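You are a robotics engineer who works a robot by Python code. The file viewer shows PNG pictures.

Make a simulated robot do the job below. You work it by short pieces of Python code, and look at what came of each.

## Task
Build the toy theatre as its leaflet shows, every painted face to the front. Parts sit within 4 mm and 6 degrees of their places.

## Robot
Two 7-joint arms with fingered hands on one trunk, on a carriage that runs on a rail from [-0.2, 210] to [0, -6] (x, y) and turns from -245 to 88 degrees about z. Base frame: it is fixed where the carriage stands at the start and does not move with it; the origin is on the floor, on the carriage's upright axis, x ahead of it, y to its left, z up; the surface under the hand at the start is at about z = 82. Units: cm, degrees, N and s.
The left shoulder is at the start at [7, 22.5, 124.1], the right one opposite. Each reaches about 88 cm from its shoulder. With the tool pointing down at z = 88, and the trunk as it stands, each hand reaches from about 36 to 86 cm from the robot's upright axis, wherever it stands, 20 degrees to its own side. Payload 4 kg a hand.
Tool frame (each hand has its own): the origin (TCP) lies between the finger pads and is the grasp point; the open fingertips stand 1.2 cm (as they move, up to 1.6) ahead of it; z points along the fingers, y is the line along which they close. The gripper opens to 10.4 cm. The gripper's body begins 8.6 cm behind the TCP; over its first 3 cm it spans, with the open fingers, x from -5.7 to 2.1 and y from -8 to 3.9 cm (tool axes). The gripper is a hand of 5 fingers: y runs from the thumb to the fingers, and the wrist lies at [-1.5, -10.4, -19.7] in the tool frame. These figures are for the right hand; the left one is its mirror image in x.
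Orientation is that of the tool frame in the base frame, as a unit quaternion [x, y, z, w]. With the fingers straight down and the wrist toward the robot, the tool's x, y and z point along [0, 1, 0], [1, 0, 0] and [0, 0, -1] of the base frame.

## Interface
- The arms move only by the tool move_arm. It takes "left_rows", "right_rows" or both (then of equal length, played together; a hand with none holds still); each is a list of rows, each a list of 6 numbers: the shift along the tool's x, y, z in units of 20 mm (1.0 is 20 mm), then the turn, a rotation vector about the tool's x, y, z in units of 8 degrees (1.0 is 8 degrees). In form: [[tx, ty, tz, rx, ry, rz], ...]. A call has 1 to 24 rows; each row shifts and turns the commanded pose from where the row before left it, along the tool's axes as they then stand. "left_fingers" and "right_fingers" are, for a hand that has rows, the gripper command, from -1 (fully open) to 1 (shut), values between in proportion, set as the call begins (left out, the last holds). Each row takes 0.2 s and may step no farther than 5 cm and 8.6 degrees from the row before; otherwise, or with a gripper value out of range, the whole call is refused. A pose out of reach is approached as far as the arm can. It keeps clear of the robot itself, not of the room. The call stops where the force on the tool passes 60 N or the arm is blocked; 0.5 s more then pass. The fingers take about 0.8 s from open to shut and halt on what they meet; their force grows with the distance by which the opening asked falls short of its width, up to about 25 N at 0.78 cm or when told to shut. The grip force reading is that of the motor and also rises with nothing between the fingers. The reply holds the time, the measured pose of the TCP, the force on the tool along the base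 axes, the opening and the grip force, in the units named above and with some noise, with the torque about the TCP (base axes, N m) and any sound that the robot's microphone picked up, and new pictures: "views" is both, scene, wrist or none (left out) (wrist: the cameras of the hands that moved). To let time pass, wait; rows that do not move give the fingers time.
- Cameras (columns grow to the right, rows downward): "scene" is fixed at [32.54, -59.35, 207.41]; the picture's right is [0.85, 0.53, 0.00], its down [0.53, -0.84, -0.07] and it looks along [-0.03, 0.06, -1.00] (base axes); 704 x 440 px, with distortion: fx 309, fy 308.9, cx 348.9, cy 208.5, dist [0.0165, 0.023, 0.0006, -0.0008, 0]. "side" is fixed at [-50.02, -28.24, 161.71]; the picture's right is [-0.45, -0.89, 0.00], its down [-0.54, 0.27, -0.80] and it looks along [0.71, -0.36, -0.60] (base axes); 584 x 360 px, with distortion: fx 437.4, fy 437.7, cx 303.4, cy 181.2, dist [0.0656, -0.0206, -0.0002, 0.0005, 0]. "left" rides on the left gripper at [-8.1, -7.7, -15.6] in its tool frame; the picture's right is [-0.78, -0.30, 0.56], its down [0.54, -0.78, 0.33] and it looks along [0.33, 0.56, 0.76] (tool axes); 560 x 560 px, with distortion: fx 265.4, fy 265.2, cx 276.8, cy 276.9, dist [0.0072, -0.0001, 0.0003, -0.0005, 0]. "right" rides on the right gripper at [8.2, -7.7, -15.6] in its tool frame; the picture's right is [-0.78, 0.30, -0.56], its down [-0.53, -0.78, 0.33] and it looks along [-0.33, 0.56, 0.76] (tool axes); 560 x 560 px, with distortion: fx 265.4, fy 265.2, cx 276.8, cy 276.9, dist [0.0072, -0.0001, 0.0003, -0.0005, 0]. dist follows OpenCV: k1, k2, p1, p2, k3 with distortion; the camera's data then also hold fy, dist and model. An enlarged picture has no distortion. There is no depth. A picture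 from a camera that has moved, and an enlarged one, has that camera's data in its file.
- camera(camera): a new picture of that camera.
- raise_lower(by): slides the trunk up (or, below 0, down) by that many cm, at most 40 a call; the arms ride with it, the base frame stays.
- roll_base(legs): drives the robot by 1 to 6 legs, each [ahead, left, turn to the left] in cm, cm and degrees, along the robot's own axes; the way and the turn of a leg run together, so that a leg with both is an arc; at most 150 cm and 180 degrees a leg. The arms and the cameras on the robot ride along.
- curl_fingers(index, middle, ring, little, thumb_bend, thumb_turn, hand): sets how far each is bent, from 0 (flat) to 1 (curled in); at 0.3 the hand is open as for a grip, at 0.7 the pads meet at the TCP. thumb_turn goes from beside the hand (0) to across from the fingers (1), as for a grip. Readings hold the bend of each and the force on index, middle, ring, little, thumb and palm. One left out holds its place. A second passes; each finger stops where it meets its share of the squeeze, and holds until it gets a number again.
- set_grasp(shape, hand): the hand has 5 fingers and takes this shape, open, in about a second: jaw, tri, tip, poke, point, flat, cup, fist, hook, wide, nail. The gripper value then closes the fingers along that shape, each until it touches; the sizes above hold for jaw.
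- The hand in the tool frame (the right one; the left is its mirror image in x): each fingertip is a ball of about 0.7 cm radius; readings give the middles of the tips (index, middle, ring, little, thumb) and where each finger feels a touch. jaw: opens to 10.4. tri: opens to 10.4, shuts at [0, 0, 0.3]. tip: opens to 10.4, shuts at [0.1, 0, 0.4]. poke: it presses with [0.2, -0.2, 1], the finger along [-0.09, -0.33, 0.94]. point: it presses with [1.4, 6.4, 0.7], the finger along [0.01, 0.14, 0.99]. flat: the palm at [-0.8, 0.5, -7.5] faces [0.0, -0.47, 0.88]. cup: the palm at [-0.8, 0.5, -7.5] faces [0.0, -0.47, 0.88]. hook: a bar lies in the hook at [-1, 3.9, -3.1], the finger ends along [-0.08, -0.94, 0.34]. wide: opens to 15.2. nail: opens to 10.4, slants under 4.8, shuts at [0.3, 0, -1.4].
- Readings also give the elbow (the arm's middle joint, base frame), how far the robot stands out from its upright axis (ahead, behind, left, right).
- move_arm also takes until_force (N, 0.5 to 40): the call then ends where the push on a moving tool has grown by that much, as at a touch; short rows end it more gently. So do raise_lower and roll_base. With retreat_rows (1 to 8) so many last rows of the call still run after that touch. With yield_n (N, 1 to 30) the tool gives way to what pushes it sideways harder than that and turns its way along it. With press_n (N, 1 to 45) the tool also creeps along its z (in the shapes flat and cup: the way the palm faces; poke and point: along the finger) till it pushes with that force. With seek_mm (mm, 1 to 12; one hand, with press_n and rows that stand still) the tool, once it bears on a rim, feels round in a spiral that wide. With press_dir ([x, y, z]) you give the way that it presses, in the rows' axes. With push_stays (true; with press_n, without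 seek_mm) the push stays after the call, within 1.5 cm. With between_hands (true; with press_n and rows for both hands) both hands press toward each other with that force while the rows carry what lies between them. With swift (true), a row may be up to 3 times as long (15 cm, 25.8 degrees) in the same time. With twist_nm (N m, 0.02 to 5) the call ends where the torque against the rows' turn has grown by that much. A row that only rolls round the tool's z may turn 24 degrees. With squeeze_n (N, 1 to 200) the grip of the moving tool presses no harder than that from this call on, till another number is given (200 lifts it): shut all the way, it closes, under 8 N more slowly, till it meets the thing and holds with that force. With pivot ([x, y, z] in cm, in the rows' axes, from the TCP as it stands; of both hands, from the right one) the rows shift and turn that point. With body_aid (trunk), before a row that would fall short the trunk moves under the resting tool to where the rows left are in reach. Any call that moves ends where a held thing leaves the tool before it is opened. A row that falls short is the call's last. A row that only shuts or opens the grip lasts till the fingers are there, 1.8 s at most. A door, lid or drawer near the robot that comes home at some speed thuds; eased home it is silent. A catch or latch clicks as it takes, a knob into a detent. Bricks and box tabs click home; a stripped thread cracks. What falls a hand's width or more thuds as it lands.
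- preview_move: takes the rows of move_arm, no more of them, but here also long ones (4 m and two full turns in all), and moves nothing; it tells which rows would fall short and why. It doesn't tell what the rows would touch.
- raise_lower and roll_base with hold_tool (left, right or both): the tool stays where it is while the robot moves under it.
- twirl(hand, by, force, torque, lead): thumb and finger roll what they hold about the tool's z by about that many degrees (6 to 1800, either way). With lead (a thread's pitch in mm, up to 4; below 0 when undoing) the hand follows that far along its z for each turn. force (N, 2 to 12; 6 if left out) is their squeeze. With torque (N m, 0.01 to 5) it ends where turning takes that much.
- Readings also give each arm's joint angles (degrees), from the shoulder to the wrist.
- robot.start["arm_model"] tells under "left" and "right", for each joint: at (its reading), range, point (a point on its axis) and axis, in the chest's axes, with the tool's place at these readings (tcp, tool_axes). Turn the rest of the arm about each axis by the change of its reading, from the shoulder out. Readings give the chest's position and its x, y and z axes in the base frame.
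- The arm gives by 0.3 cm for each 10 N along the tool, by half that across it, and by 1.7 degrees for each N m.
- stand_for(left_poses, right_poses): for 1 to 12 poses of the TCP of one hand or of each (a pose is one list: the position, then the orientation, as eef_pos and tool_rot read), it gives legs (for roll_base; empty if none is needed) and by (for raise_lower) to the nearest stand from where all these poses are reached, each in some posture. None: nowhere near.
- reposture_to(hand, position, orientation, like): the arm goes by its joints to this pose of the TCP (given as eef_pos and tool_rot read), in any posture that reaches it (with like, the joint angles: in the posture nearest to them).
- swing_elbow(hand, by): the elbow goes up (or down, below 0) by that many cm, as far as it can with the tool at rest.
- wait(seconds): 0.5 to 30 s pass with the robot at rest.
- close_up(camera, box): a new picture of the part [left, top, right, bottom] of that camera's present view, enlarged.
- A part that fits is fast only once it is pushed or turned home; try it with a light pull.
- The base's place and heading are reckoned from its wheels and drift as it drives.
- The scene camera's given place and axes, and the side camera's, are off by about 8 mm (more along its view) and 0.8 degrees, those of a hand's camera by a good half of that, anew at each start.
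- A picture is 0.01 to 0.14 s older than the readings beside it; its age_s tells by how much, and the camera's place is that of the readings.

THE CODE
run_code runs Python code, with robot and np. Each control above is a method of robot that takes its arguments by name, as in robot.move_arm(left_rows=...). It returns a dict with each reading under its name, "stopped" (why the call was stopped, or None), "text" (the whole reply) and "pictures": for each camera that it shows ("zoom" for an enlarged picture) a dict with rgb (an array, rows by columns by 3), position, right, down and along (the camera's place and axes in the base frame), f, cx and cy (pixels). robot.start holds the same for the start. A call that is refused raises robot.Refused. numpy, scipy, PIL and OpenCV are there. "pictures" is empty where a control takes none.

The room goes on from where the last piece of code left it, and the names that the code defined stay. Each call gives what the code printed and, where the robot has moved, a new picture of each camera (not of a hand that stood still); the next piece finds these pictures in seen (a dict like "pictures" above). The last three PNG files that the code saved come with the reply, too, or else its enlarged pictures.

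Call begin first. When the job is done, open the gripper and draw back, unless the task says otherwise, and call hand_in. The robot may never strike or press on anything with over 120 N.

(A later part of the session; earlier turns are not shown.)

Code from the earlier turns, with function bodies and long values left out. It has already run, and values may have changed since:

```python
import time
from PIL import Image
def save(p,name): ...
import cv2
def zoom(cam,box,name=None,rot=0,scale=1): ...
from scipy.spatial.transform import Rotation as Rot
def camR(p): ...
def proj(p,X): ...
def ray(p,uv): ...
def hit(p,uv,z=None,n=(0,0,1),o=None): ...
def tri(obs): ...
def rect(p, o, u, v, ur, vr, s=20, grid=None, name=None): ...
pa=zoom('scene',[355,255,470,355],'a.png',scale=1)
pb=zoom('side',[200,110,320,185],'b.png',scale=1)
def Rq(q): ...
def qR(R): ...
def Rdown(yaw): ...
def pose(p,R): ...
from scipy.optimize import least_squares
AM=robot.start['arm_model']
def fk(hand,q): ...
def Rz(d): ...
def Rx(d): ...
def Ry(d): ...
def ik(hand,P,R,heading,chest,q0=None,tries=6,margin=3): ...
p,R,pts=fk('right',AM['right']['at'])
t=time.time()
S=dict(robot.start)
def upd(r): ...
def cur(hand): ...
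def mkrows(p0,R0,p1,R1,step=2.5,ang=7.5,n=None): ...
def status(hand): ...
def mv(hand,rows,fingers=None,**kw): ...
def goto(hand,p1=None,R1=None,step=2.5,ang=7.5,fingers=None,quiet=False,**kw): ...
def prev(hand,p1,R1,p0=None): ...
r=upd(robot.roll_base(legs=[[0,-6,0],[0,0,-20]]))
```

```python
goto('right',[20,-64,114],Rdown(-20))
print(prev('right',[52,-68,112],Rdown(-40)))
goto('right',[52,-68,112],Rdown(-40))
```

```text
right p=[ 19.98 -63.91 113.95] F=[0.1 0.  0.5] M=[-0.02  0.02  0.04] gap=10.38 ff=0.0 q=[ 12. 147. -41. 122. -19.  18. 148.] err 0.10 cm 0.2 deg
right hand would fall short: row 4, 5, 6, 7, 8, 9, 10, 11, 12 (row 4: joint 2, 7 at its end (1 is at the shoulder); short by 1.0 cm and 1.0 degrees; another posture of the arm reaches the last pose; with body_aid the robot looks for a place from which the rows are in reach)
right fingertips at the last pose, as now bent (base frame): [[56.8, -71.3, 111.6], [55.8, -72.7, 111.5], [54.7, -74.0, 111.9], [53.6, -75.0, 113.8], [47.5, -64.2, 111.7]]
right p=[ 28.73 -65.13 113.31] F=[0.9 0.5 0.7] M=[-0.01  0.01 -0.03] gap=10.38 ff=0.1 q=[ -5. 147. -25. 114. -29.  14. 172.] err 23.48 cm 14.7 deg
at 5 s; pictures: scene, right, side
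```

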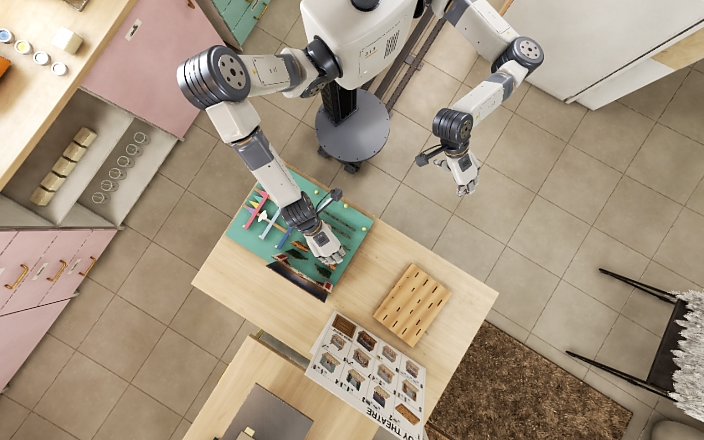

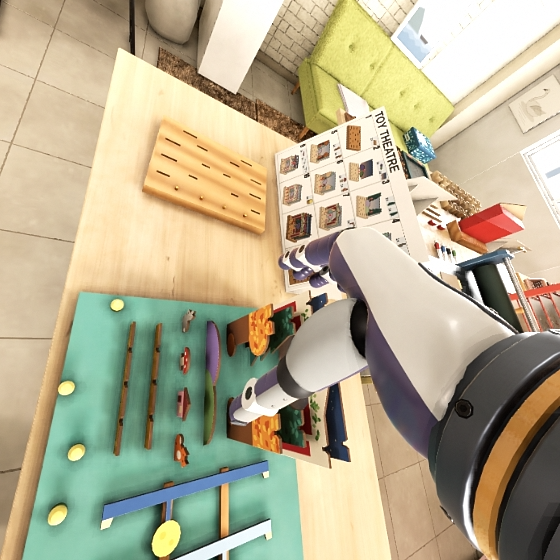

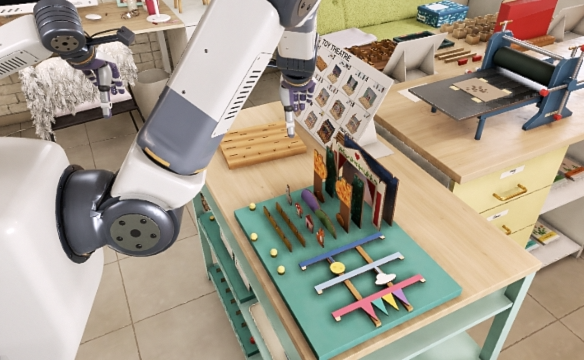

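```python
def rod(a,th):
    K=np.array([[0,-a[2],a[1]],[a[2],0,-a[0]],[-a[1],a[0],0]]); return np.eye(3)+np.sin(th)*K+(1-np.cos(th))*K@K
AX={h:np.array(AM[h]['axis'])/np.linalg.norm(AM[h]['axis'],axis=1)[:,None] for h in AM}
PT={h:np.array(AM[h]['point']) for h in AM}
def fk2(hand,q):
    m=AM[hand]; R=np.eye(3); t=np.zeros(3); pts=np.zeros((7,3)); ax=np.zeros((7,3))
    for i in range(7):
        a=AX[hand][i]; p=PT[hand][i]; pts[i]=R@p+t; ax[i]=R@a
        Ri=rod(a,np.radians(q[i]-m['at'][i])); t=R@(p-Ri@p)+t; R=R@Ri
    return R@np.array(m['tcp'])+t, R@np.array(m['tool_axes']).T, pts, ax
def chest(): return np.array(S['chest position']),np.array(S['chest axes']).T
def ik2(hand,P,R,q0,ez=None,ch=None,it=60,center=0.0):
    c,C=ch or chest(); Pl=C.T@(np.array(P,float)-c); Rl=C.T@R; q=np.array(q0,float); rg=np.array(AM[hand]['range'])
    for k in range(it):
        p,r,pts,ax=fk2(hand,q)
        e=np.r_[Pl-p,20*Rot.from_matrix(Rl@r.T).as_rotvec()]
        J=np.vstack([np.cross(ax,p-pts).T,20*ax.T])
        if ez is not None:
            je=np.cross(ax,pts[3]-pts)[:,2]*np.array([1,1,1,0,0,0,0]); J=np.vstack([J,0.3*je]); e=np.r_[e,0.3*(ez-c[2]-pts[3,2])]
        dq=np.degrees(J.T@np.linalg.solve(J@J.T+0.5*np.eye(len(e)),e))
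        dq*=min(1,20/np.abs(dq).max()) if np.abs(dq).max()>0 else 1
        q=np.clip(q+dq,rg[:,0],rg[:,1])
        if np.abs(dq).max()<0.02: break
    return q,np.linalg.norm(e[:6]),c+C@pts[3]
def postures(hand,P,R,ez,n=25,ch=None):
    rg=np.array(AM[hand]['range']); rng=np.random.default_rng(1); out=[]
    for k in range(n):
        q,e,el=ik2(hand,P,R,rng.uniform(rg[:,0],rg[:,1]),ez,ch)
        if e<0.1 and abs(el[2]-ez)<1 and not any(np.abs(q-o[0]).max()<8 for o in out): out.append((q,el))
    return out
for P,R in [((25,-85,100),Rdown(-90)),((25,-66,88),Rdown(-90)),((15,-55,86),Rdown(-90)),((62,-65,101),Rdown(-4)),((52,-65,88),Rdown(-4)),((52,-75,101),Rdown(-94)),((40,-65,115),Rdown(-45))]:
    print(P)
    for ez in (115,128):
        for q,el in postures('right',P,R,ez): print('   ',ez,np.round(q),np.round(el))
```

```text
(25, -85, 100)
    115 [ 28.  72. -17.  85.  38. -86.  68.] [ -6. -62. 115.]
    115 [ 74.   1.  79.  85. -64. -63. -14.] [ 29. -43. 115.]
    115 [ 74.   1.  79.  85. 116.  63. 166.] [ 29. -43. 115.]
    128 [-52. 102.  37.  85.  61. -67.  85.] [ -5. -63. 128.]
    128 [ 128.   78. -143.   85.   61.  -67.   85.] [ -5. -63. 128.]
    128 [ 97.   2. 106.  85. -85. -39. -23.] [ 29. -44. 128.]
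    128 [ -52.  102.   37.   85. -119.   67.  -95.] [ -5. -63. 128.]
    128 [ 97.   2. 106.  85.  95.  39. 157.] [ 29. -44. 128.]
    128 [ 128.   78. -143.   85. -119.   67.  -95.] [ -5. -63. 128.]
(25, -66, 88)
    115 [ 23.  74. -44. 114.  33. -89. 109.] [ -7. -62. 115.]
    115 [  23.   74.  -44.  114. -147.   89.  -71.] [ -7. -62. 115.]
    128 [-65. 111.  28. 114.  46. -71. 131.] [ -0. -63. 128.]
    128 [ 99. -18. 132. 114. -39. -23. -62.] [ 33. -32. 128.]
    128 [ 99. -18. 132. 114. 141.  23. 118.] [ 33. -32. 128.]
(15, -55, 86)
    115 [-15.  76. -24. 137.  20. -97. 126.] [-13. -60. 115.]
    128 [-65. 112.  12. 137.  31. -81. 157.] [  0. -63. 128.]
(62, -65, 101)
    115 [ 70.  22. -22.  36.  42. -69. -23.] [ 23. -51. 115.]
    115 [  70.   22.  -22.   36. -138.   69.  157.] [ 23. -51. 115.]
    115 [ 71.   6.  32.  36.  -5. -74. -40.] [ 28. -45. 115.]
    128 [ 100.   27. -136.   36.  145.  -40.  -25.] [ 23. -54. 128.]
    128 [ 100.   27. -136.   36.  -35.   40.  155.] [ 23. -54. 128.]
    128 [ 99.   1. 132.  36. -97. -51. -60.] [ 30. -43. 128.]
    128 [ 99.   1. 132.  36.  83.  51. 120.] [ 30. -43. 128.]
(52, -65, 88)
    115 [ 66.  50. -78.  63.  82. -41.  -4.] [ 11. -60. 115.]
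    115 [ 74. -11.  93.  63. 138.  68.  99.] [ 31. -36. 115.]
    115 [ 74. -11.  94.  63. -42. -68. -81.] [ 31. -36. 115.]
    128 [ 99.   3. 146.  63.  99.  41.  81.] [ 29. -44. 128.]
    128 [ 99.   3. 146.  63. -81. -41. -99.] [ 29. -44. 128.]
(52, -75, 101)
    115 [ 70.  26. -35.  42.   8. -92.  70.] [ 22. -53. 115.]
    115 [ 72.  -1.  45.  42. -70. -77.  46.] [ 29. -42. 115.]
    115 [  72.   -1.   45.   42.  110.   77. -134.] [ 29. -42. 115.]
    128 [ 100.   30. -129.   42.   83.  -71.   90.] [ 22. -55. 128.]
    128 [  98.   -3.  124.   42.   27.   50. -123.] [ 31. -41. 128.]
    128 [  98.   -3.  124.   42. -153.  -50.   57.] [ 31. -41. 128.]
    128 [ 100.   30. -129.   42.  -97.   71.  -90.] [ 22. -55. 128.]
(40, -65, 115)
    115 [  58.   55.  -25.  101.   45. -104.   41.] [  6. -61. 115.]
    115 [  58.   55.  -25.  101. -135.  104. -138.] [  6. -61. 115.]
    115 [  72.  -15.   48.  101.  -49. -101.  -37.] [ 31. -33. 115.]
    128 [107.  70. -93. 101.  67. -81.  57.] [  1. -63. 128.]
    128 [ 107.   70.  -93.  101. -113.   81. -123.] [  1. -63. 128.]
at 5 s; pictures: none, as the robot has not moved
```

```python
r=upd(robot.raise_lower(by=12)); print(status('right'))
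P=[38,-62,123]; R=Rdown(-40)
q,e,el=ik2('right',P,R,[70,60,-50,100,50,-90,55],ez=134); print(q,e,el)
r=upd(robot.reposture_to(hand='right',position=P,orientation=[float(t) for t in qR(R)],like=[float(t) for t in q])); print(r['text'])
```

```text
right p=[ 28.82 -65.21 125.2 ] F=[ 0.1 -0.1  0.1] M=[ 0.03 -0.04  0.01] gap=10.38 ff=0.1 q=[ -5. 147. -25. 114. -30.  14. 172.]
[ 74.89  72.53 -60.36 110.32  60.64 -84.22  53.96] 0.00012603870181279955 [ -1.02 -63.38 133.99]
clock: 10.5
left_eef_pos: [49.05, -31.22, 128.6]
left_tool_rot: [0.819, 0.574, -0.001, 0.001]
left_contact_force: [-0.5, 1.0, -0.2]
left_moment: [-0.01, 0.02, 0.01]
left_finger_gap: 10.36
left_finger_force: 0.0
left_shape: jaw
left_bend: [0.3, 0.3, 0.3, 0.3, 0.3, 0.97]
left_finger forces: [0.0, 0.0, 0.0, 0.0, 0.1, 0.0]
left_fingertips: [[-0.62, 5.82, 0.37], [1.07, 5.85, 0.41], [2.74, 5.95, -0.06], [4.27, 5.74, -1.87], [0.04, -5.89, 0.25]]
left_joint angles: [89.9, 6.5, -69.3, 93.8, 52.9, -104.9, 75.4]
left_elbow: [46.9, 2.96, 136.99]
right_eef_pos: [37.95, -62.0, 122.88]
right_tool_rot: [0.906, 0.424, -0.001, 0.0]
right_contact_force: [-0.4, -0.3, 0.0]
right_moment: [0.02, -0.01, 0.02]
right_finger_gap: 10.38
right_finger_force: 0.1
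right_shape: jaw
right_bend: [0.3, 0.3, 0.3, 0.3, 0.3, 0.97]
right_finger forces: [0.0, 0.0, 0.0, 0.1, 0.1, 0.0]
right_fingertips: [[0.65, 5.79, 0.3], [-1.13, 5.95, 0.42], [-2.82, 5.92, 0.02], [-4.33, 5.71, -1.94], [0.02, -5.87, 0.2]]
right_joint angles: [71.2, 72.0, -56.5, 110.6, 59.6, -84.9, 53.6]
right_elbow: [-1.06, -63.45, 133.55]
trunk travel left (down, up): [-85.6, 8.4]
robot x, y, heading: [0.06, -6.2, -20.0]
stands out: [62.4, 93.6, 227.8, 61.7]
chest position: [0.02, -5.98, 136.46]
chest axes: [[0.9394, -0.3429, -0.0002], [0.3429, 0.9394, -0.0001], [0.0002, 0.0, 1.0]]
at 10 s; pictures: scene, right, left, side
```

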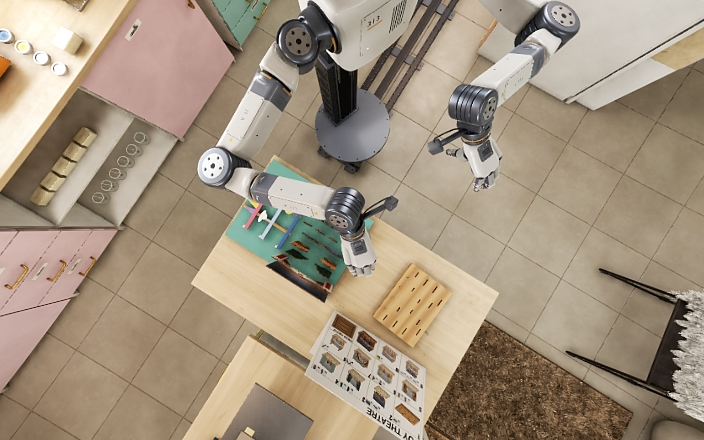

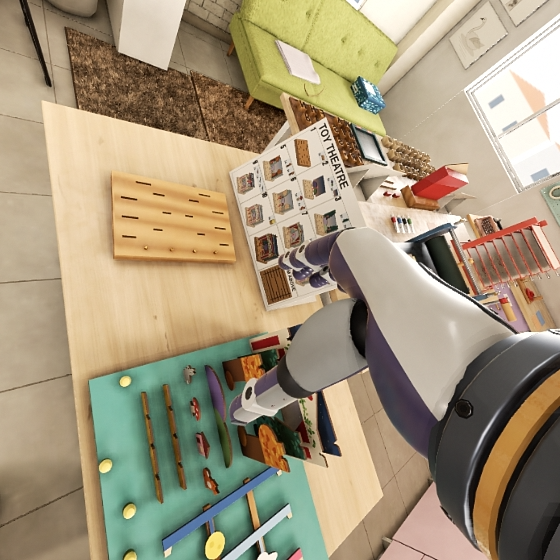

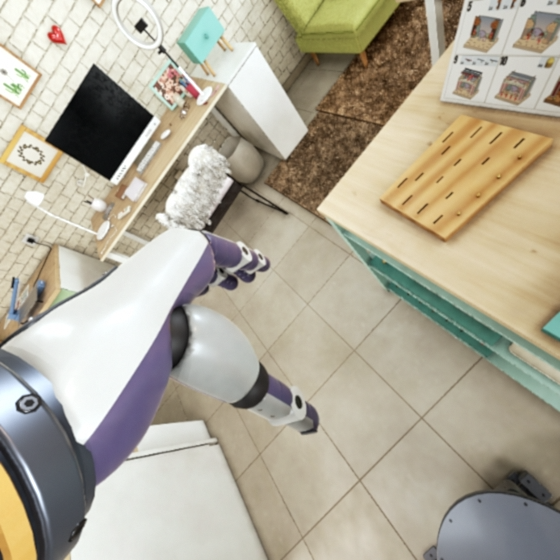

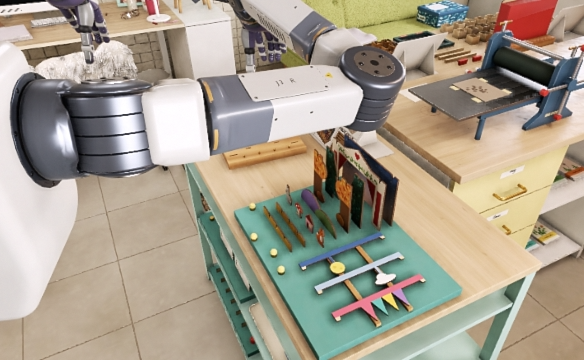

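```python
r=upd(robot.raise_lower(by=-12)); print(status('right'))
print(prev('right',[54,-72,98],Rdown(-75)))
goto('right',[52,-66,108],Rdown(-70))
goto('right',[55,-73,96],Rdown(-75))
```

```text
right p=[ 37.94 -61.97 111.15] F=[0.8 0.1 0.6] M=[-0.01  0.03 -0.01] gap=10.38 ff=0.0 q=[ 72.  72. -58. 110.  60. -85.  54.]
every row is in reach
right fingertips at the last pose, as now bent (base frame): [[56.1, -77.5, 97.5], [54.5, -78.1, 97.4], [52.8, -78.5, 97.8], [51.3, -78.7, 99.7], [52.5, -66.4, 97.6]]
right p=[ 51.94 -66.05 107.84] F=[ 0.6 -0.5 -0.5] M=[-0.06  0.    0.  ] gap=10.38 ff=0.0 q=[ 79.  42. -64.  73.  40. -94.  71.] err 0.18 cm 0.4 deg
right p=[ 55.28 -72.96  95.98] F=[ 0.  -0.5  0. ] M=[ 0.02 -0.05 -0.04] gap=10.38 ff=0.0 q=[ 73.  32. -65.  43.  35. -74.  67.] err 0.28 cm 0.5 deg
at 17 s; pictures: scene, right, left, side
```

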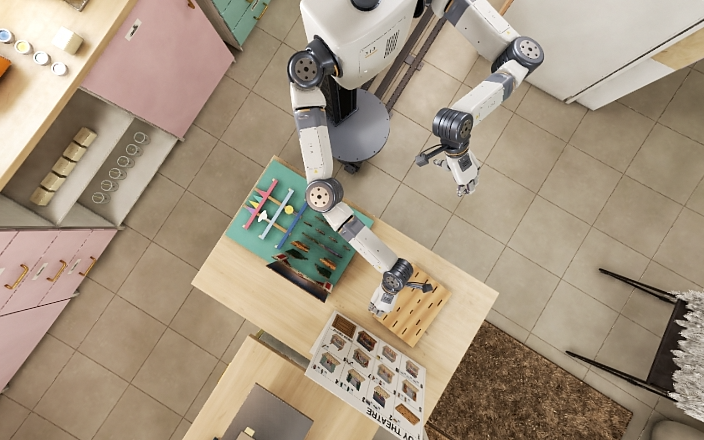

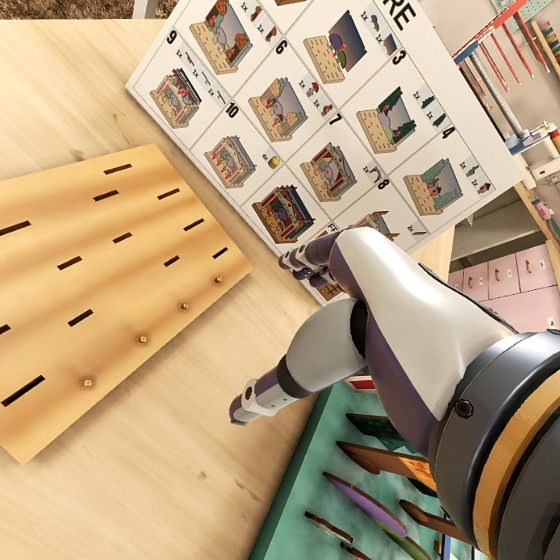

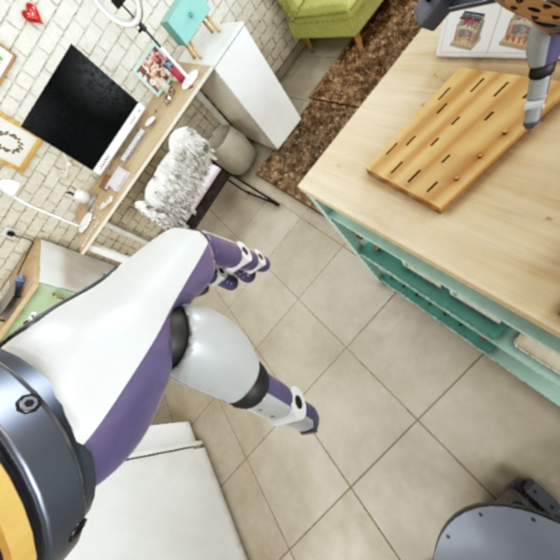

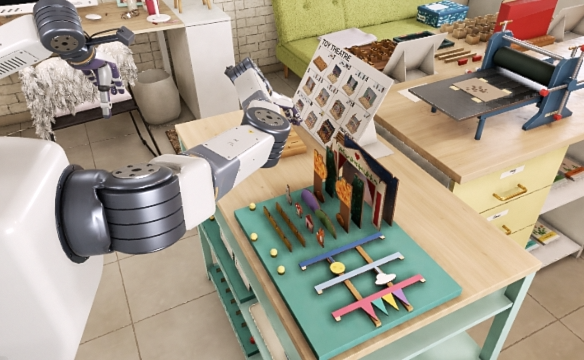

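```python
def zc(cam,c,h=47): return zoom(cam,[c[0]-h,c[1]-h,c[0]+h,c[1]+h])
def montage(ims,name,cols=2):
    ims=[np.asarray(i).astype(np.uint8) for i in ims]; H=max(i.shape[0] for i in ims); W=max(i.shape[1] for i in ims)
    rows=(len(ims)+cols-1)//cols; M=np.zeros((rows*H,cols*W,3),np.uint8)
    for k,i in enumerate(ims): M[(k//cols)*H:(k//cols)*H+i.shape[0],(k%cols)*W:(k%cols)*W+i.shape[1]]=i
    Image.fromarray(M).save(name)
def rot(p,a,s=1.0):
    im=Image.fromarray(np.asarray(p['rgb']).astype(np.uint8))
    if s!=1: im=im.resize((int(im.width*s),int(im.height*s)),Image.LANCZOS)
    return np.array(im.rotate(a,resample=Image.BICUBIC))
L={k:zc('right',c,h) for k,c,h in [(2,(348,50),52),(3,(398,118),52),(4,(447,185),52),(5,(232,47),47),(6,(287,103),47),(7,(340,168),47),(9,(185,92),47),(10,(238,158),47),(11,(283,212),47)]}
montage([rot(L[k],50) for k in (2,3,4,5)],'a.png')
montage([rot(L[k],50) for k in (6,7)],'b.png')
montage([rot(L[k],50,1.4) for k in (9,10,11)],'c.png')
```

```text
Traceback (most recent call last):
  File "code12", line 12, in <module>
    L={k:zc('right',c,h) for k,c,h in [(2,(348,50),52),(3,(398,118),52),(4,(447,185),52),(5,(232,47),47),(6,(287,103),47),(7,(340,168),47),(9,(185,92),47),(10,(238,158),47),(11,(283,212),47)]}
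         ~~^^^^^^^^^^^^^
  File "code12", line 2, in zc
    def zc(cam,c,h=47): return zoom(cam,[c[0]-h,c[1]-h,c[0]+h,c[1]+h])
                               ~~~~^^^^^^^^^^^^^^^^^^^^^^^^^^^^^^^^^^^
  File "code2", line 3, in zoom
    r=robot.close_up(camera=cam,box=[int(b) for b in box]); p=r['pictures']['zoom']
Refused: -2 is not a number from 0 to 560
at 17 s; pictures: none, as the robot has not moved
```

```python
def zc(cam,c,h=47):
    W,H={'scene':(704,440),'side':(584,360)}.get(cam,(560,560)); hx=h*W/H
    x=min(max(c[0],hx),W-hx); y=min(max(c[1],h),H-h)
    return zoom(cam,[round(x-hx),round(y-h),round(x+hx),round(y+h)])
L={k:zc('right',c,h) for k,c,h in [(2,(348,50),52),(3,(398,118),52),(4,(447,185),52),(5,(232,47),47),(6,(287,103),47),(7,(340,168),47),(9,(185,92),47),(10,(238,158),47),(11,(283,212),47)]}
montage([rot(L[k],50) for k in (2,3,4,5)],'a.png')
montage([rot(L[k],50) for k in (6,7)],'b.png')
montage([rot(L[k],50,1.4) for k in (9,10,11)],'c.png')
```

```text
at 17 s; pictures: a.png, b.png, c.png
```

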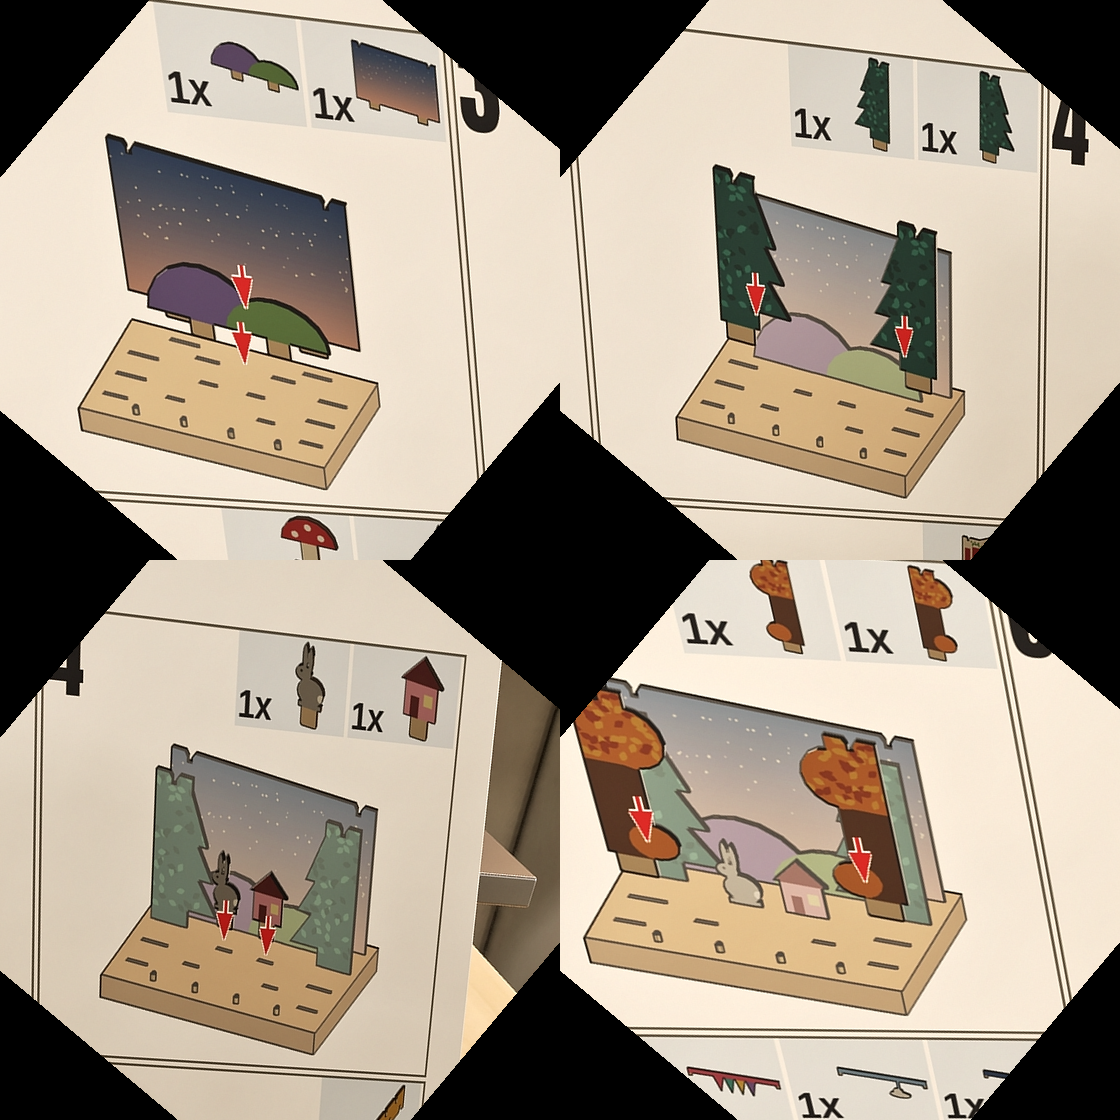

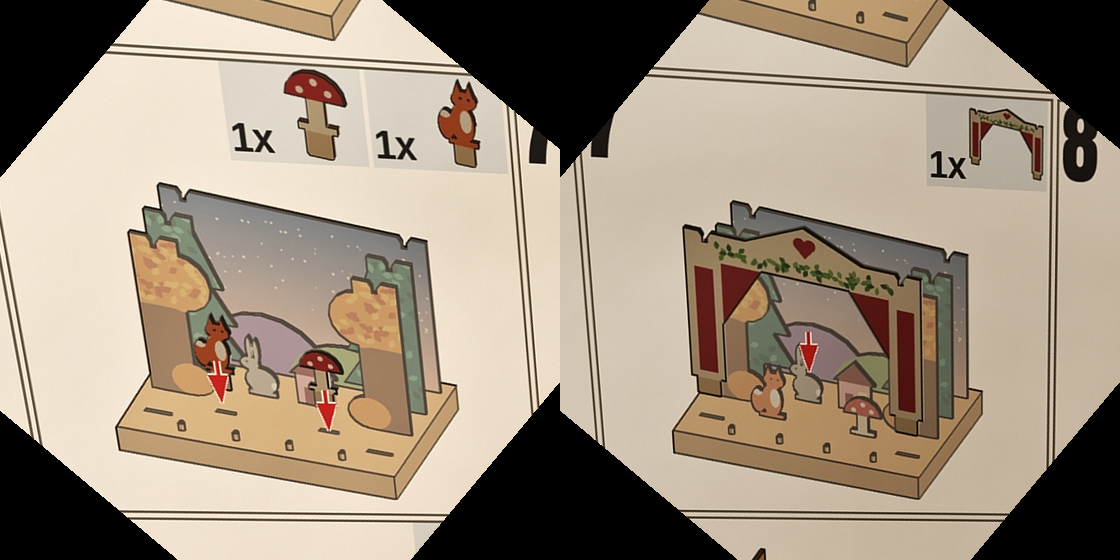

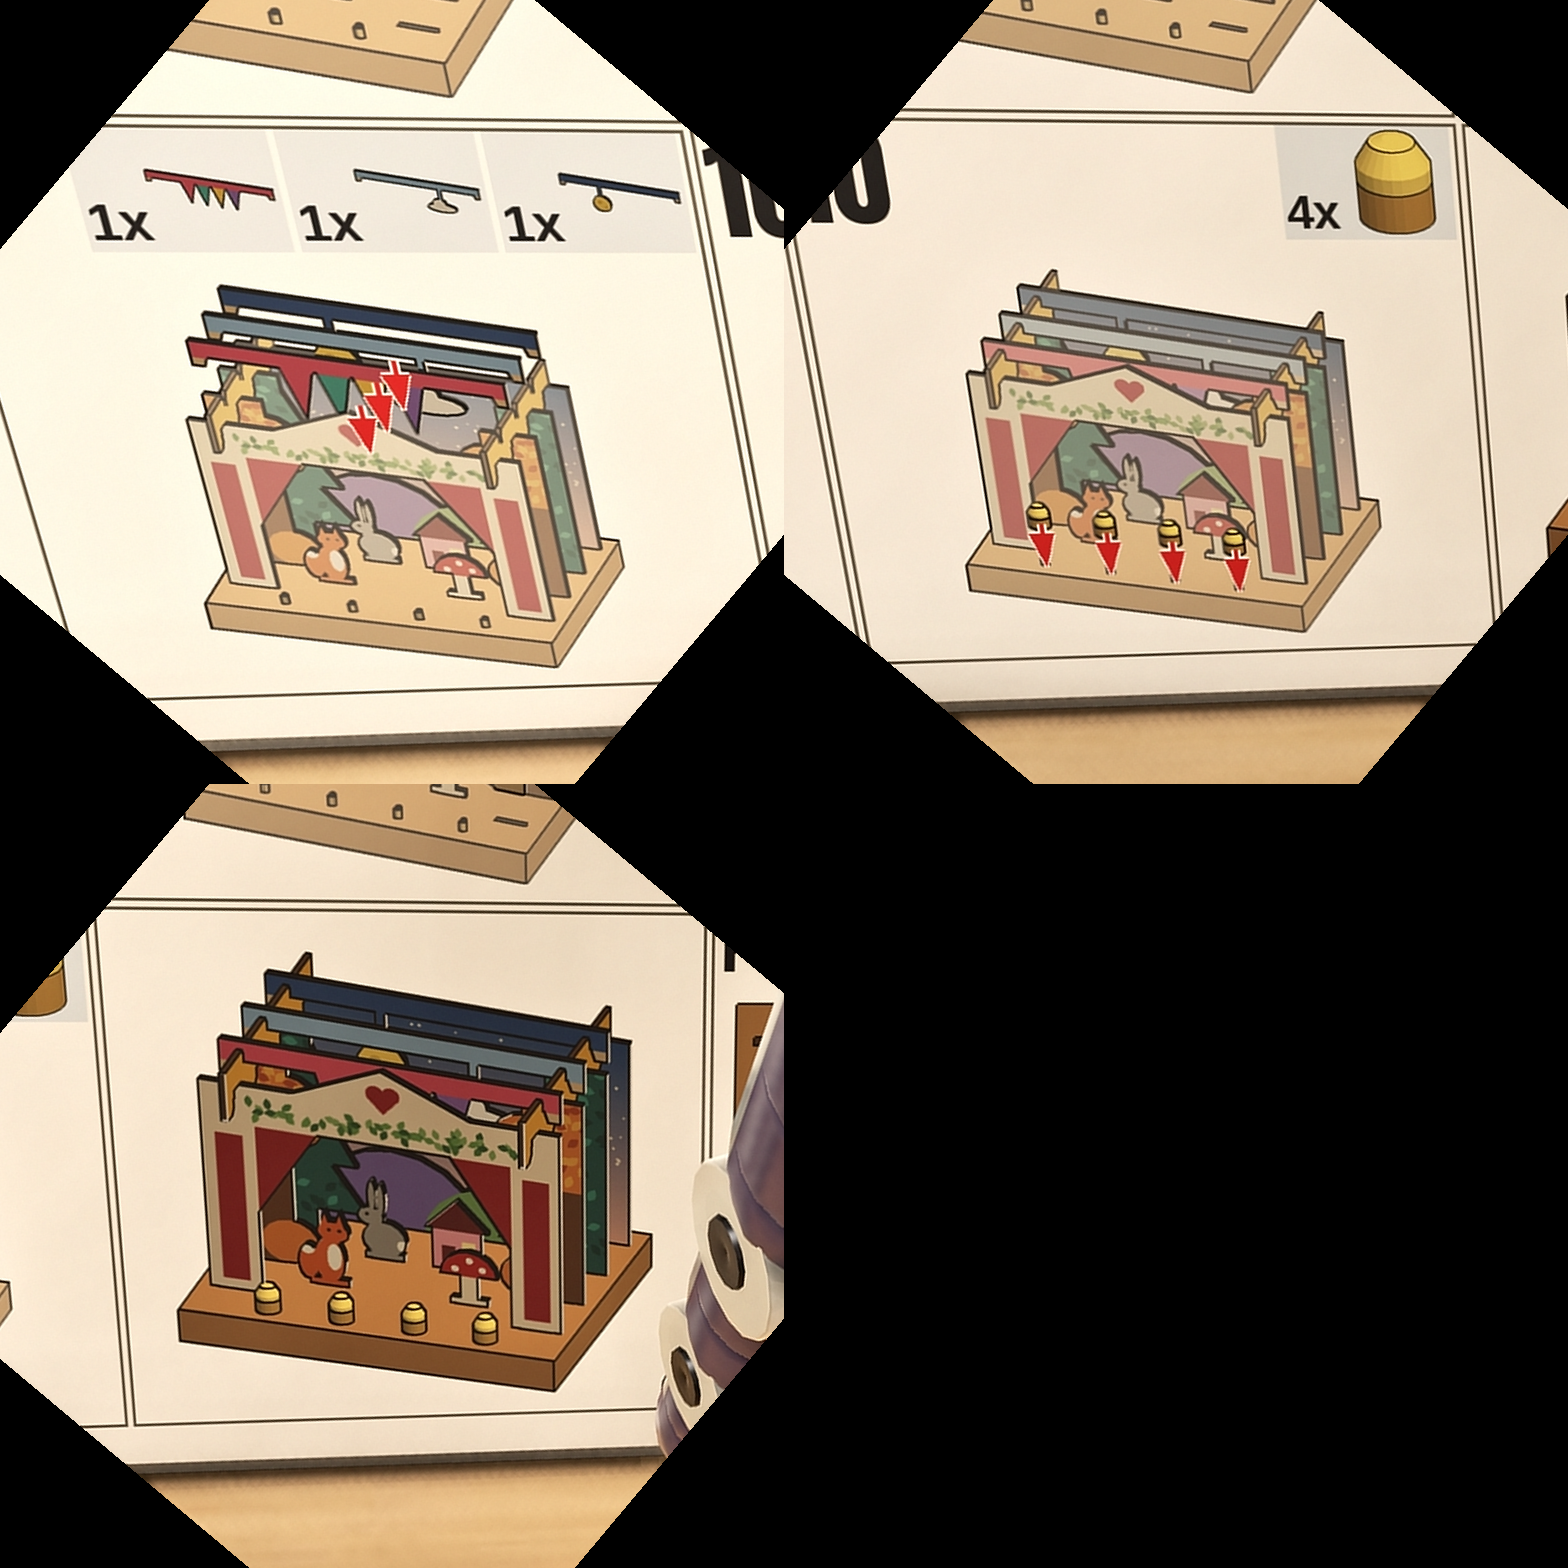

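```python
goto('right',[50,-72,100],Rdown(-100))
p=upd(robot.camera(camera='right'))['pictures']['right']
pp=proj(p,[[50.5,-91.5,86],[50.5,-96,93]]); print(pp)
montage([rot(zc('right',c,50),25) for c in pp],'a.png')
```

```text
right p=[ 49.85 -71.97  99.93] F=[-0.1 -0.2 -0.6] M=[ 0.02 -0.01 -0.01] gap=10.38 ff=0.1 q=[ 75.  36. -65.  54.  34. -97.  91.] err 0.17 cm 0.5 deg
[[241.72 216.43]
 [272.47 164.71]]
at 18 s; pictures: scene, right, side, a.png
```

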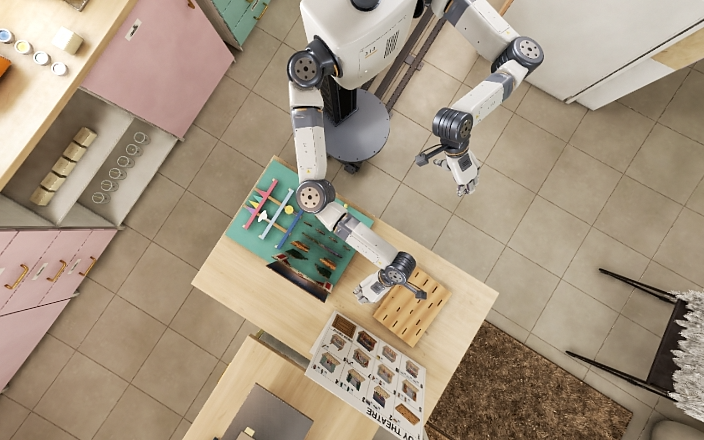

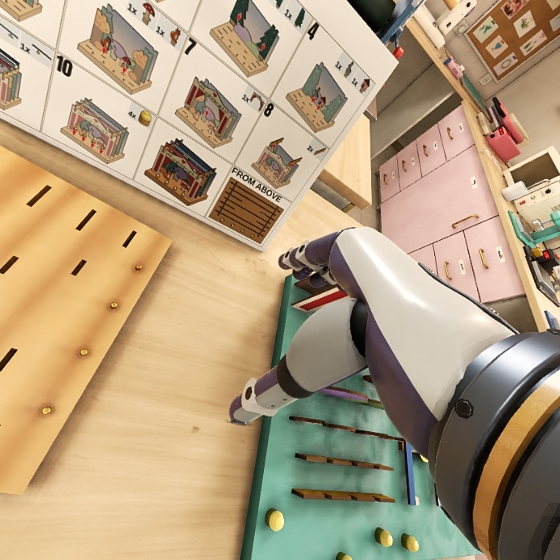

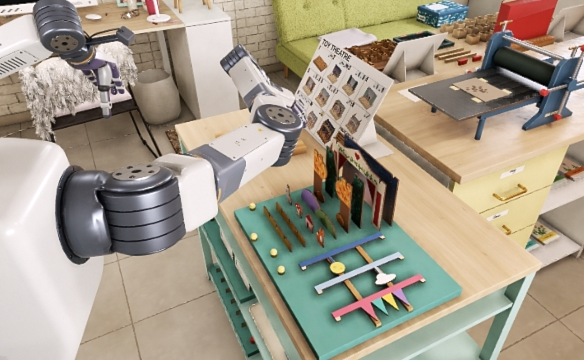

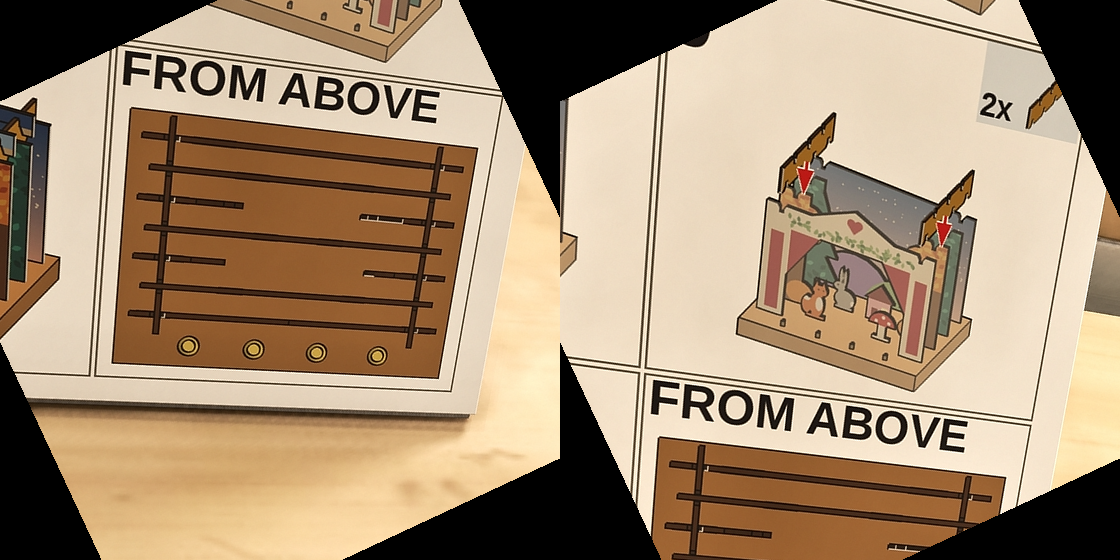

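```python
np.set_printoptions(precision=4)
print({k:v for k,v in p.items() if k!='rgb'})
z1=zc('right',(30,380),47); z2=zc('right',(60,225),47); z3=zc('right',(345,480),60); z4=zc('right',(275,515),47)
print({k:v for k,v in z1.items() if k!='rgb'})
np.set_printoptions(precision=2)
montage([z['rgb'] for z in (z1,z2,z3,z4)],'a.png')
```

```text
{'position': array([ 59.09, -65.84, 115.58]), 'right': array([-0.8217, -0.1571,  0.548 ]), 'down': array([-0.3871,  0.8593, -0.3343]), 'along': array([-0.4183, -0.4868, -0.7669]), 'f': 265.4, 'cx': 276.8, 'cy': 276.9, 'fy': 265.2, 'dist': array([ 0.0072, -0.0001,  0.0003, -0.0005,  0.    ]), 'model': 'radial', 'age_s': 0.026}
{'position': array([ 59.09, -65.84, 115.58]), 'right': array([-0.8217, -0.1571,  0.548 ]), 'down': array([-0.3871,  0.8593, -0.3343]), 'along': array([-0.4183, -0.4868, -0.7669]), 'f': 1586.8, 'cx': 1641.9, 'cy': -332.0, 'age_s': 0.026}
at 18 s; pictures: a.png
```

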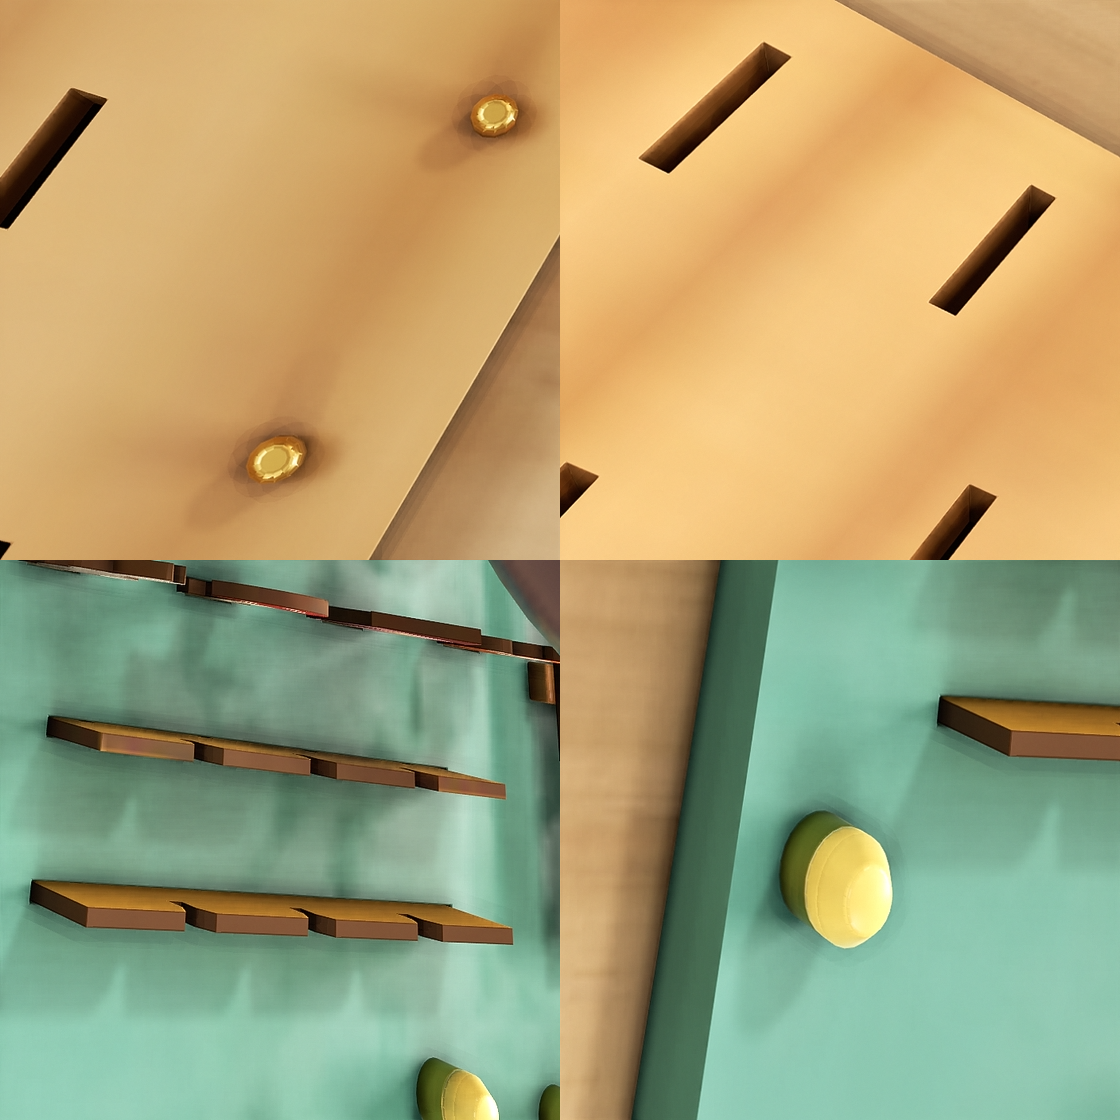

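```python
np.set_printoptions(precision=4)
for i in range(3):
    r=robot.camera(camera='right'); p=r['pictures']['right']; print(p['position'],p['along'],r.get('right_eef_pos'),r.get('right_tool_rot'),list(r.keys())[:5])
for i in range(4):
    r=upd(robot.wait(seconds=0.5)); p=robot.camera(camera='right')['pictures']['right']; print(p['position'],p['along'],r.get('right_eef_pos'),r.get('right_tool_rot'),r['right_contact_force'])
np.set_printoptions(precision=2)
def quads(p,minarea=40,thr=0.55):
    im=np.asarray(p['rgb']).astype(np.float32); g=im[...,0]*0.5+im[...,1]*0.5
    bg=cv2.medianBlur(g.astype(np.uint8),101).astype(np.float32)
    m=(g<thr*bg).astype(np.uint8); cs,_=cv2.findContours(m,cv2.RETR_EXTERNAL,cv2.CHAIN_APPROX_NONE); out=[]
    H,W=m.shape
    for c in cs:
        c=c[:,0,:]
        if cv2.contourArea(c)<minarea or c.min()<2 or c[:,0].max()>W-3 or c[:,1].max()>H-3: continue
        out.append(c)
    return out
cs=quads(pa)
pts=np.array([hit(pa,c.mean(0),83.8) for c in cs]); 
for c,X in zip(cs,pts):
    P=np.array([hit(pa,t,83.8)[:2] for t in c]).astype(np.float32); rr=cv2.minAreaRect(P); 
    if X[1]>-86 and 58<X[0]<80: print(np.round(rr[0],2),np.round(rr[1],2),round(rr[2],1))
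```

```text
[ 59.09 -65.84 115.58] [-0.4183 -0.4868 -0.7669] None None ['stopped', 'text', 'taken', 'pictures']
[ 59.09 -65.84 115.58] [-0.4183 -0.4868 -0.7669] None None ['stopped', 'text', 'taken', 'pictures']
[ 59.09 -65.84 115.58] [-0.4183 -0.4868 -0.7669] None None ['stopped', 'text', 'taken', 'pictures']
[ 59.24 -65.79 115.5 ] [-0.4201 -0.4858 -0.7665] [49.88, -71.96, 99.89] [0.996, -0.087, 0.004, -0.002] [-0.2, 0.1, 1.3]
[ 59.26 -65.78 115.49] [-0.4199 -0.486  -0.7665] [49.9, -71.96, 99.89] [0.996, -0.087, 0.003, -0.002] [-0.9, 0.1, -0.4]
[ 59.27 -65.77 115.48] [-0.4199 -0.4861 -0.7665] [49.9, -71.9, 99.88] [0.996, -0.087, 0.003, -0.002] [-0.4, 0.2, -1.0]
[ 59.27 -65.78 115.48] [-0.4199 -0.4861 -0.7664] [49.9, -71.9, 99.88] [0.996, -0.087, 0.003, -0.002] [0.8, 0.0, -0.1]
[ 76.69 -78.93] [3.04 0.43] 84.7
[ 71.92 -81.5 ] [3.02 0.43] 84.9
[ 67.43 -81.1 ] [3.03 0.43] 84.4
[ 74.72 -75.73] [2.41 0.45] 84.2
[ 62.91 -81.02] [2.43 0.44] 85.1
[ 70.38 -73.73] [1.82 0.44] 84.3
[ 65.67 -75.72] [1.84 0.44] 84.4
[ 75.46 -67.76] [2.43 0.45] 85.0
[ 77.98 -64.98] [3.02 0.46] 84.6
[ 70.83 -68.75] [1.82 0.44] 84.3
[ 66.55 -66.15] [1.84 0.44] 84.4
[ 73.76 -61.58] [3.05 0.46] 84.6
[ 69.26 -61.16] [3.05 0.45] 84.8
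[ 64.8  -60.41] [2.43 0.44] 84.5
at 20 s; pictures: scene, side
```

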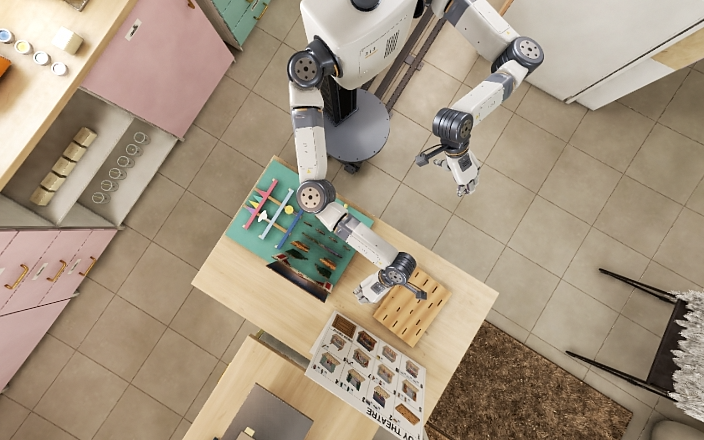

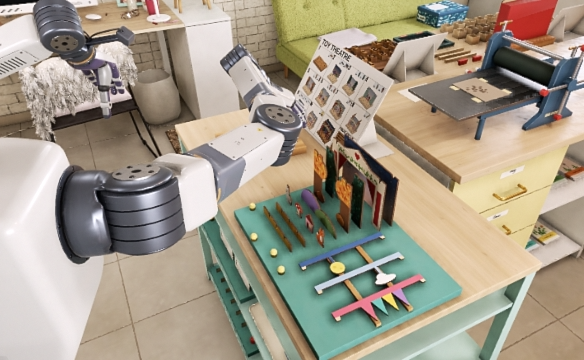

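```python
SL={'back':(6.75,7.0,3.0),'hill':(4.5,4.0,2.4),'pine':(2.25,10.0,3.0),'fig4':(0,2.5,1.8),'tree':(-2.25,10.0,3.0),'fig6':(-4.5,4.8,1.8),'pros':(-6.75,10.35,2.4)}
SLOTS={k+s:(v[0],v[1]*sg,v[2]) for k,v in SL.items() for s,sg in (('L',1),('R',-1))}
BASE=np.array([70.6,-71.24,83.8,-5.3])
def B2W(a,b,h=0,B=None):
    B=BASE if B is None else B; return B[:3]+Rz(B[3])@np.array([a,b,h],float)
def W2B(X,B=None):
    B=BASE if B is None else B; return (np.asarray(X)-B[:3])@Rz(B[3])
CAL={c:np.zeros(6) for c in ('left','right','scene','side')}   # shift (camera axes, cm), rotvec (deg)
def fix(p,cam,cal=None):
    cal=CAL[cam] if cal is None else cal
    q=dict(p); R=camR(p); U,_,Vt=np.linalg.svd(R); R=U@Vt
    q['position']=np.asarray(p['position'])+cal[:3]@R
    R2=Rot.from_rotvec(np.radians(cal[3:])).as_matrix().T@R
    q['right'],q['down'],q['along']=R2; q['raw']={k:v for k,v in p.items() if k!='rgb'}; q['cam']=cam
    return q
def settle(t=0.7): return upd(robot.wait(seconds=t))
def pic(cam): return fix(robot.camera(camera=cam)['pictures'][cam],cam)
def zf(cam,c,h=47): return fix(zc(cam,c,h),cam)
def slot_obs(cam,names=None,h=70,tol=1.2):
    p=pic(cam); names=list(names or SLOTS); H,W=p['rgb'].shape[:2]
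    uv={n:proj(p,B2W(*SLOTS[n][:2]))[0] for n in names}
    todo=[n for n in names if 10<uv[n][0]<W-10 and 10<uv[n][1]<H-10]; obs={}
    while todo:
        n0=todo[0]; grp=[n for n in todo if np.abs(uv[n]-uv[n0]).max()<1.1*h]
        a=np.array([uv[n] for n in grp]); c=(a.min(0)+a.max(0))/2
        if np.abs(a-c).max()>0.7*h: c=uv[n0]
        z=zf(cam,c,h); got=[]
        for cc in quads(z):
            P=np.array([hit(z,t,BASE[2]) for t in cc[::2]]); Pb=W2B(P)[:,:2].astype(np.float32)
            rr=cv2.minAreaRect(Pb); M=cv2.moments(Pb)
            if abs(M['m00'])<0.2: continue
            ctr=np.array([M['m10']/M['m00'],M['m01']/M['m00']])
            for n in todo:
                if np.linalg.norm(ctr-SLOTS[n][:2])<tol and abs(max(rr[1])-SLOTS[n][2])<0.22 and abs(min(rr[1])-0.43)<0.13 and abs(M['m00'])>0.8*rr[1][0]*rr[1][1]:
                    obs[n]=(z['raw'],proj(z,B2W(*ctr))[0],sorted(rr[1])); got.append(n)
        todo=[n for n in todo if n not in got and n!=n0]
    return obs
OBS={'right':[],'left':[],'scene':[],'side':[]}
def take(cam):
    settle(1.0); o=slot_obs(cam,h=70 if cam in('left','right') else 40); OBS[cam].append(o); print(cam,len(o),np.round(np.mean([v[2][0] for v in o.values()]),3) if o else '')
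take('right')
for P,R in [((55,-72,98),Rdown(-60)),((56,-68,96),Rdown(-20)),((54,-68,100),Rdown(15)),((54,-66,108),Rdown(-20)@Rx(-20)),((55,-70,100),Rdown(-30)@Ry(-25)),((52,-66,100),Rdown(-10)@Ry(20))]:
    t=prev('right',P,R)
    if 'every row' not in t: print(P,t); continue
    goto('right',P,R); take('right')
```

```text
right 0 
right p=[ 55.   -72.16  98.11] F=[0.2 0.3 0.6] M=[ 0.03  0.02 -0.02] gap=10.38 ff=0.0 q=[ 73.  39. -66.  54.  41. -71.  56.] err 0.19 cm 0.3 deg
right 6 0.448
right p=[ 55.91 -67.94  95.94] F=[ 0.2  0.2 -0.3] M=[ 0.02  0.04 -0.01] gap=10.38 ff=0.0 q=[ 68.  44. -63.  58.  63. -54.  13.] err 0.12 cm 0.7 deg
right 11 0.431
right p=[ 54.01 -68.02 100.07] F=[ 0.   0.5 -0.7] M=[0.02 0.   0.01] gap=10.38 ff=0.1 q=[ 72.  42. -55.  45.  88. -67. -40.] err 0.07 cm 0.3 deg
right 9 0.439
right p=[ 54.02 -66.07 108.  ] F=[ 0.2 -0.4 -0.6] M=[0.02 0.02 0.  ] gap=10.38 ff=0.1 q=[ 65.  58. -56.  87.  50. -50.  31.] err 0.07 cm 0.4 deg
right 14 0.435
right p=[ 54.88 -70.03 100.06] F=[ 0.3 -0.6  0. ] M=[-0.02 -0.01  0.03] gap=10.38 ff=0.2 q=[ 73.  38. -68.  62.  34. -73.  27.] err 0.14 cm 0.2 deg
right 0 
right p=[ 51.9  -66.14 100.04] F=[ 0.  -0.9  0.3] M=[ 0.01  0.   -0.03] gap=10.38 ff=0.1 q=[ 62.  48. -46.  58.  87. -64.  -7.] err 0.18 cm 0.3 deg
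right 7 0.441
at 38 s; pictures: scene, right, side, 138_zoom.png, 139_zoom.png, 140_zoom.png
```

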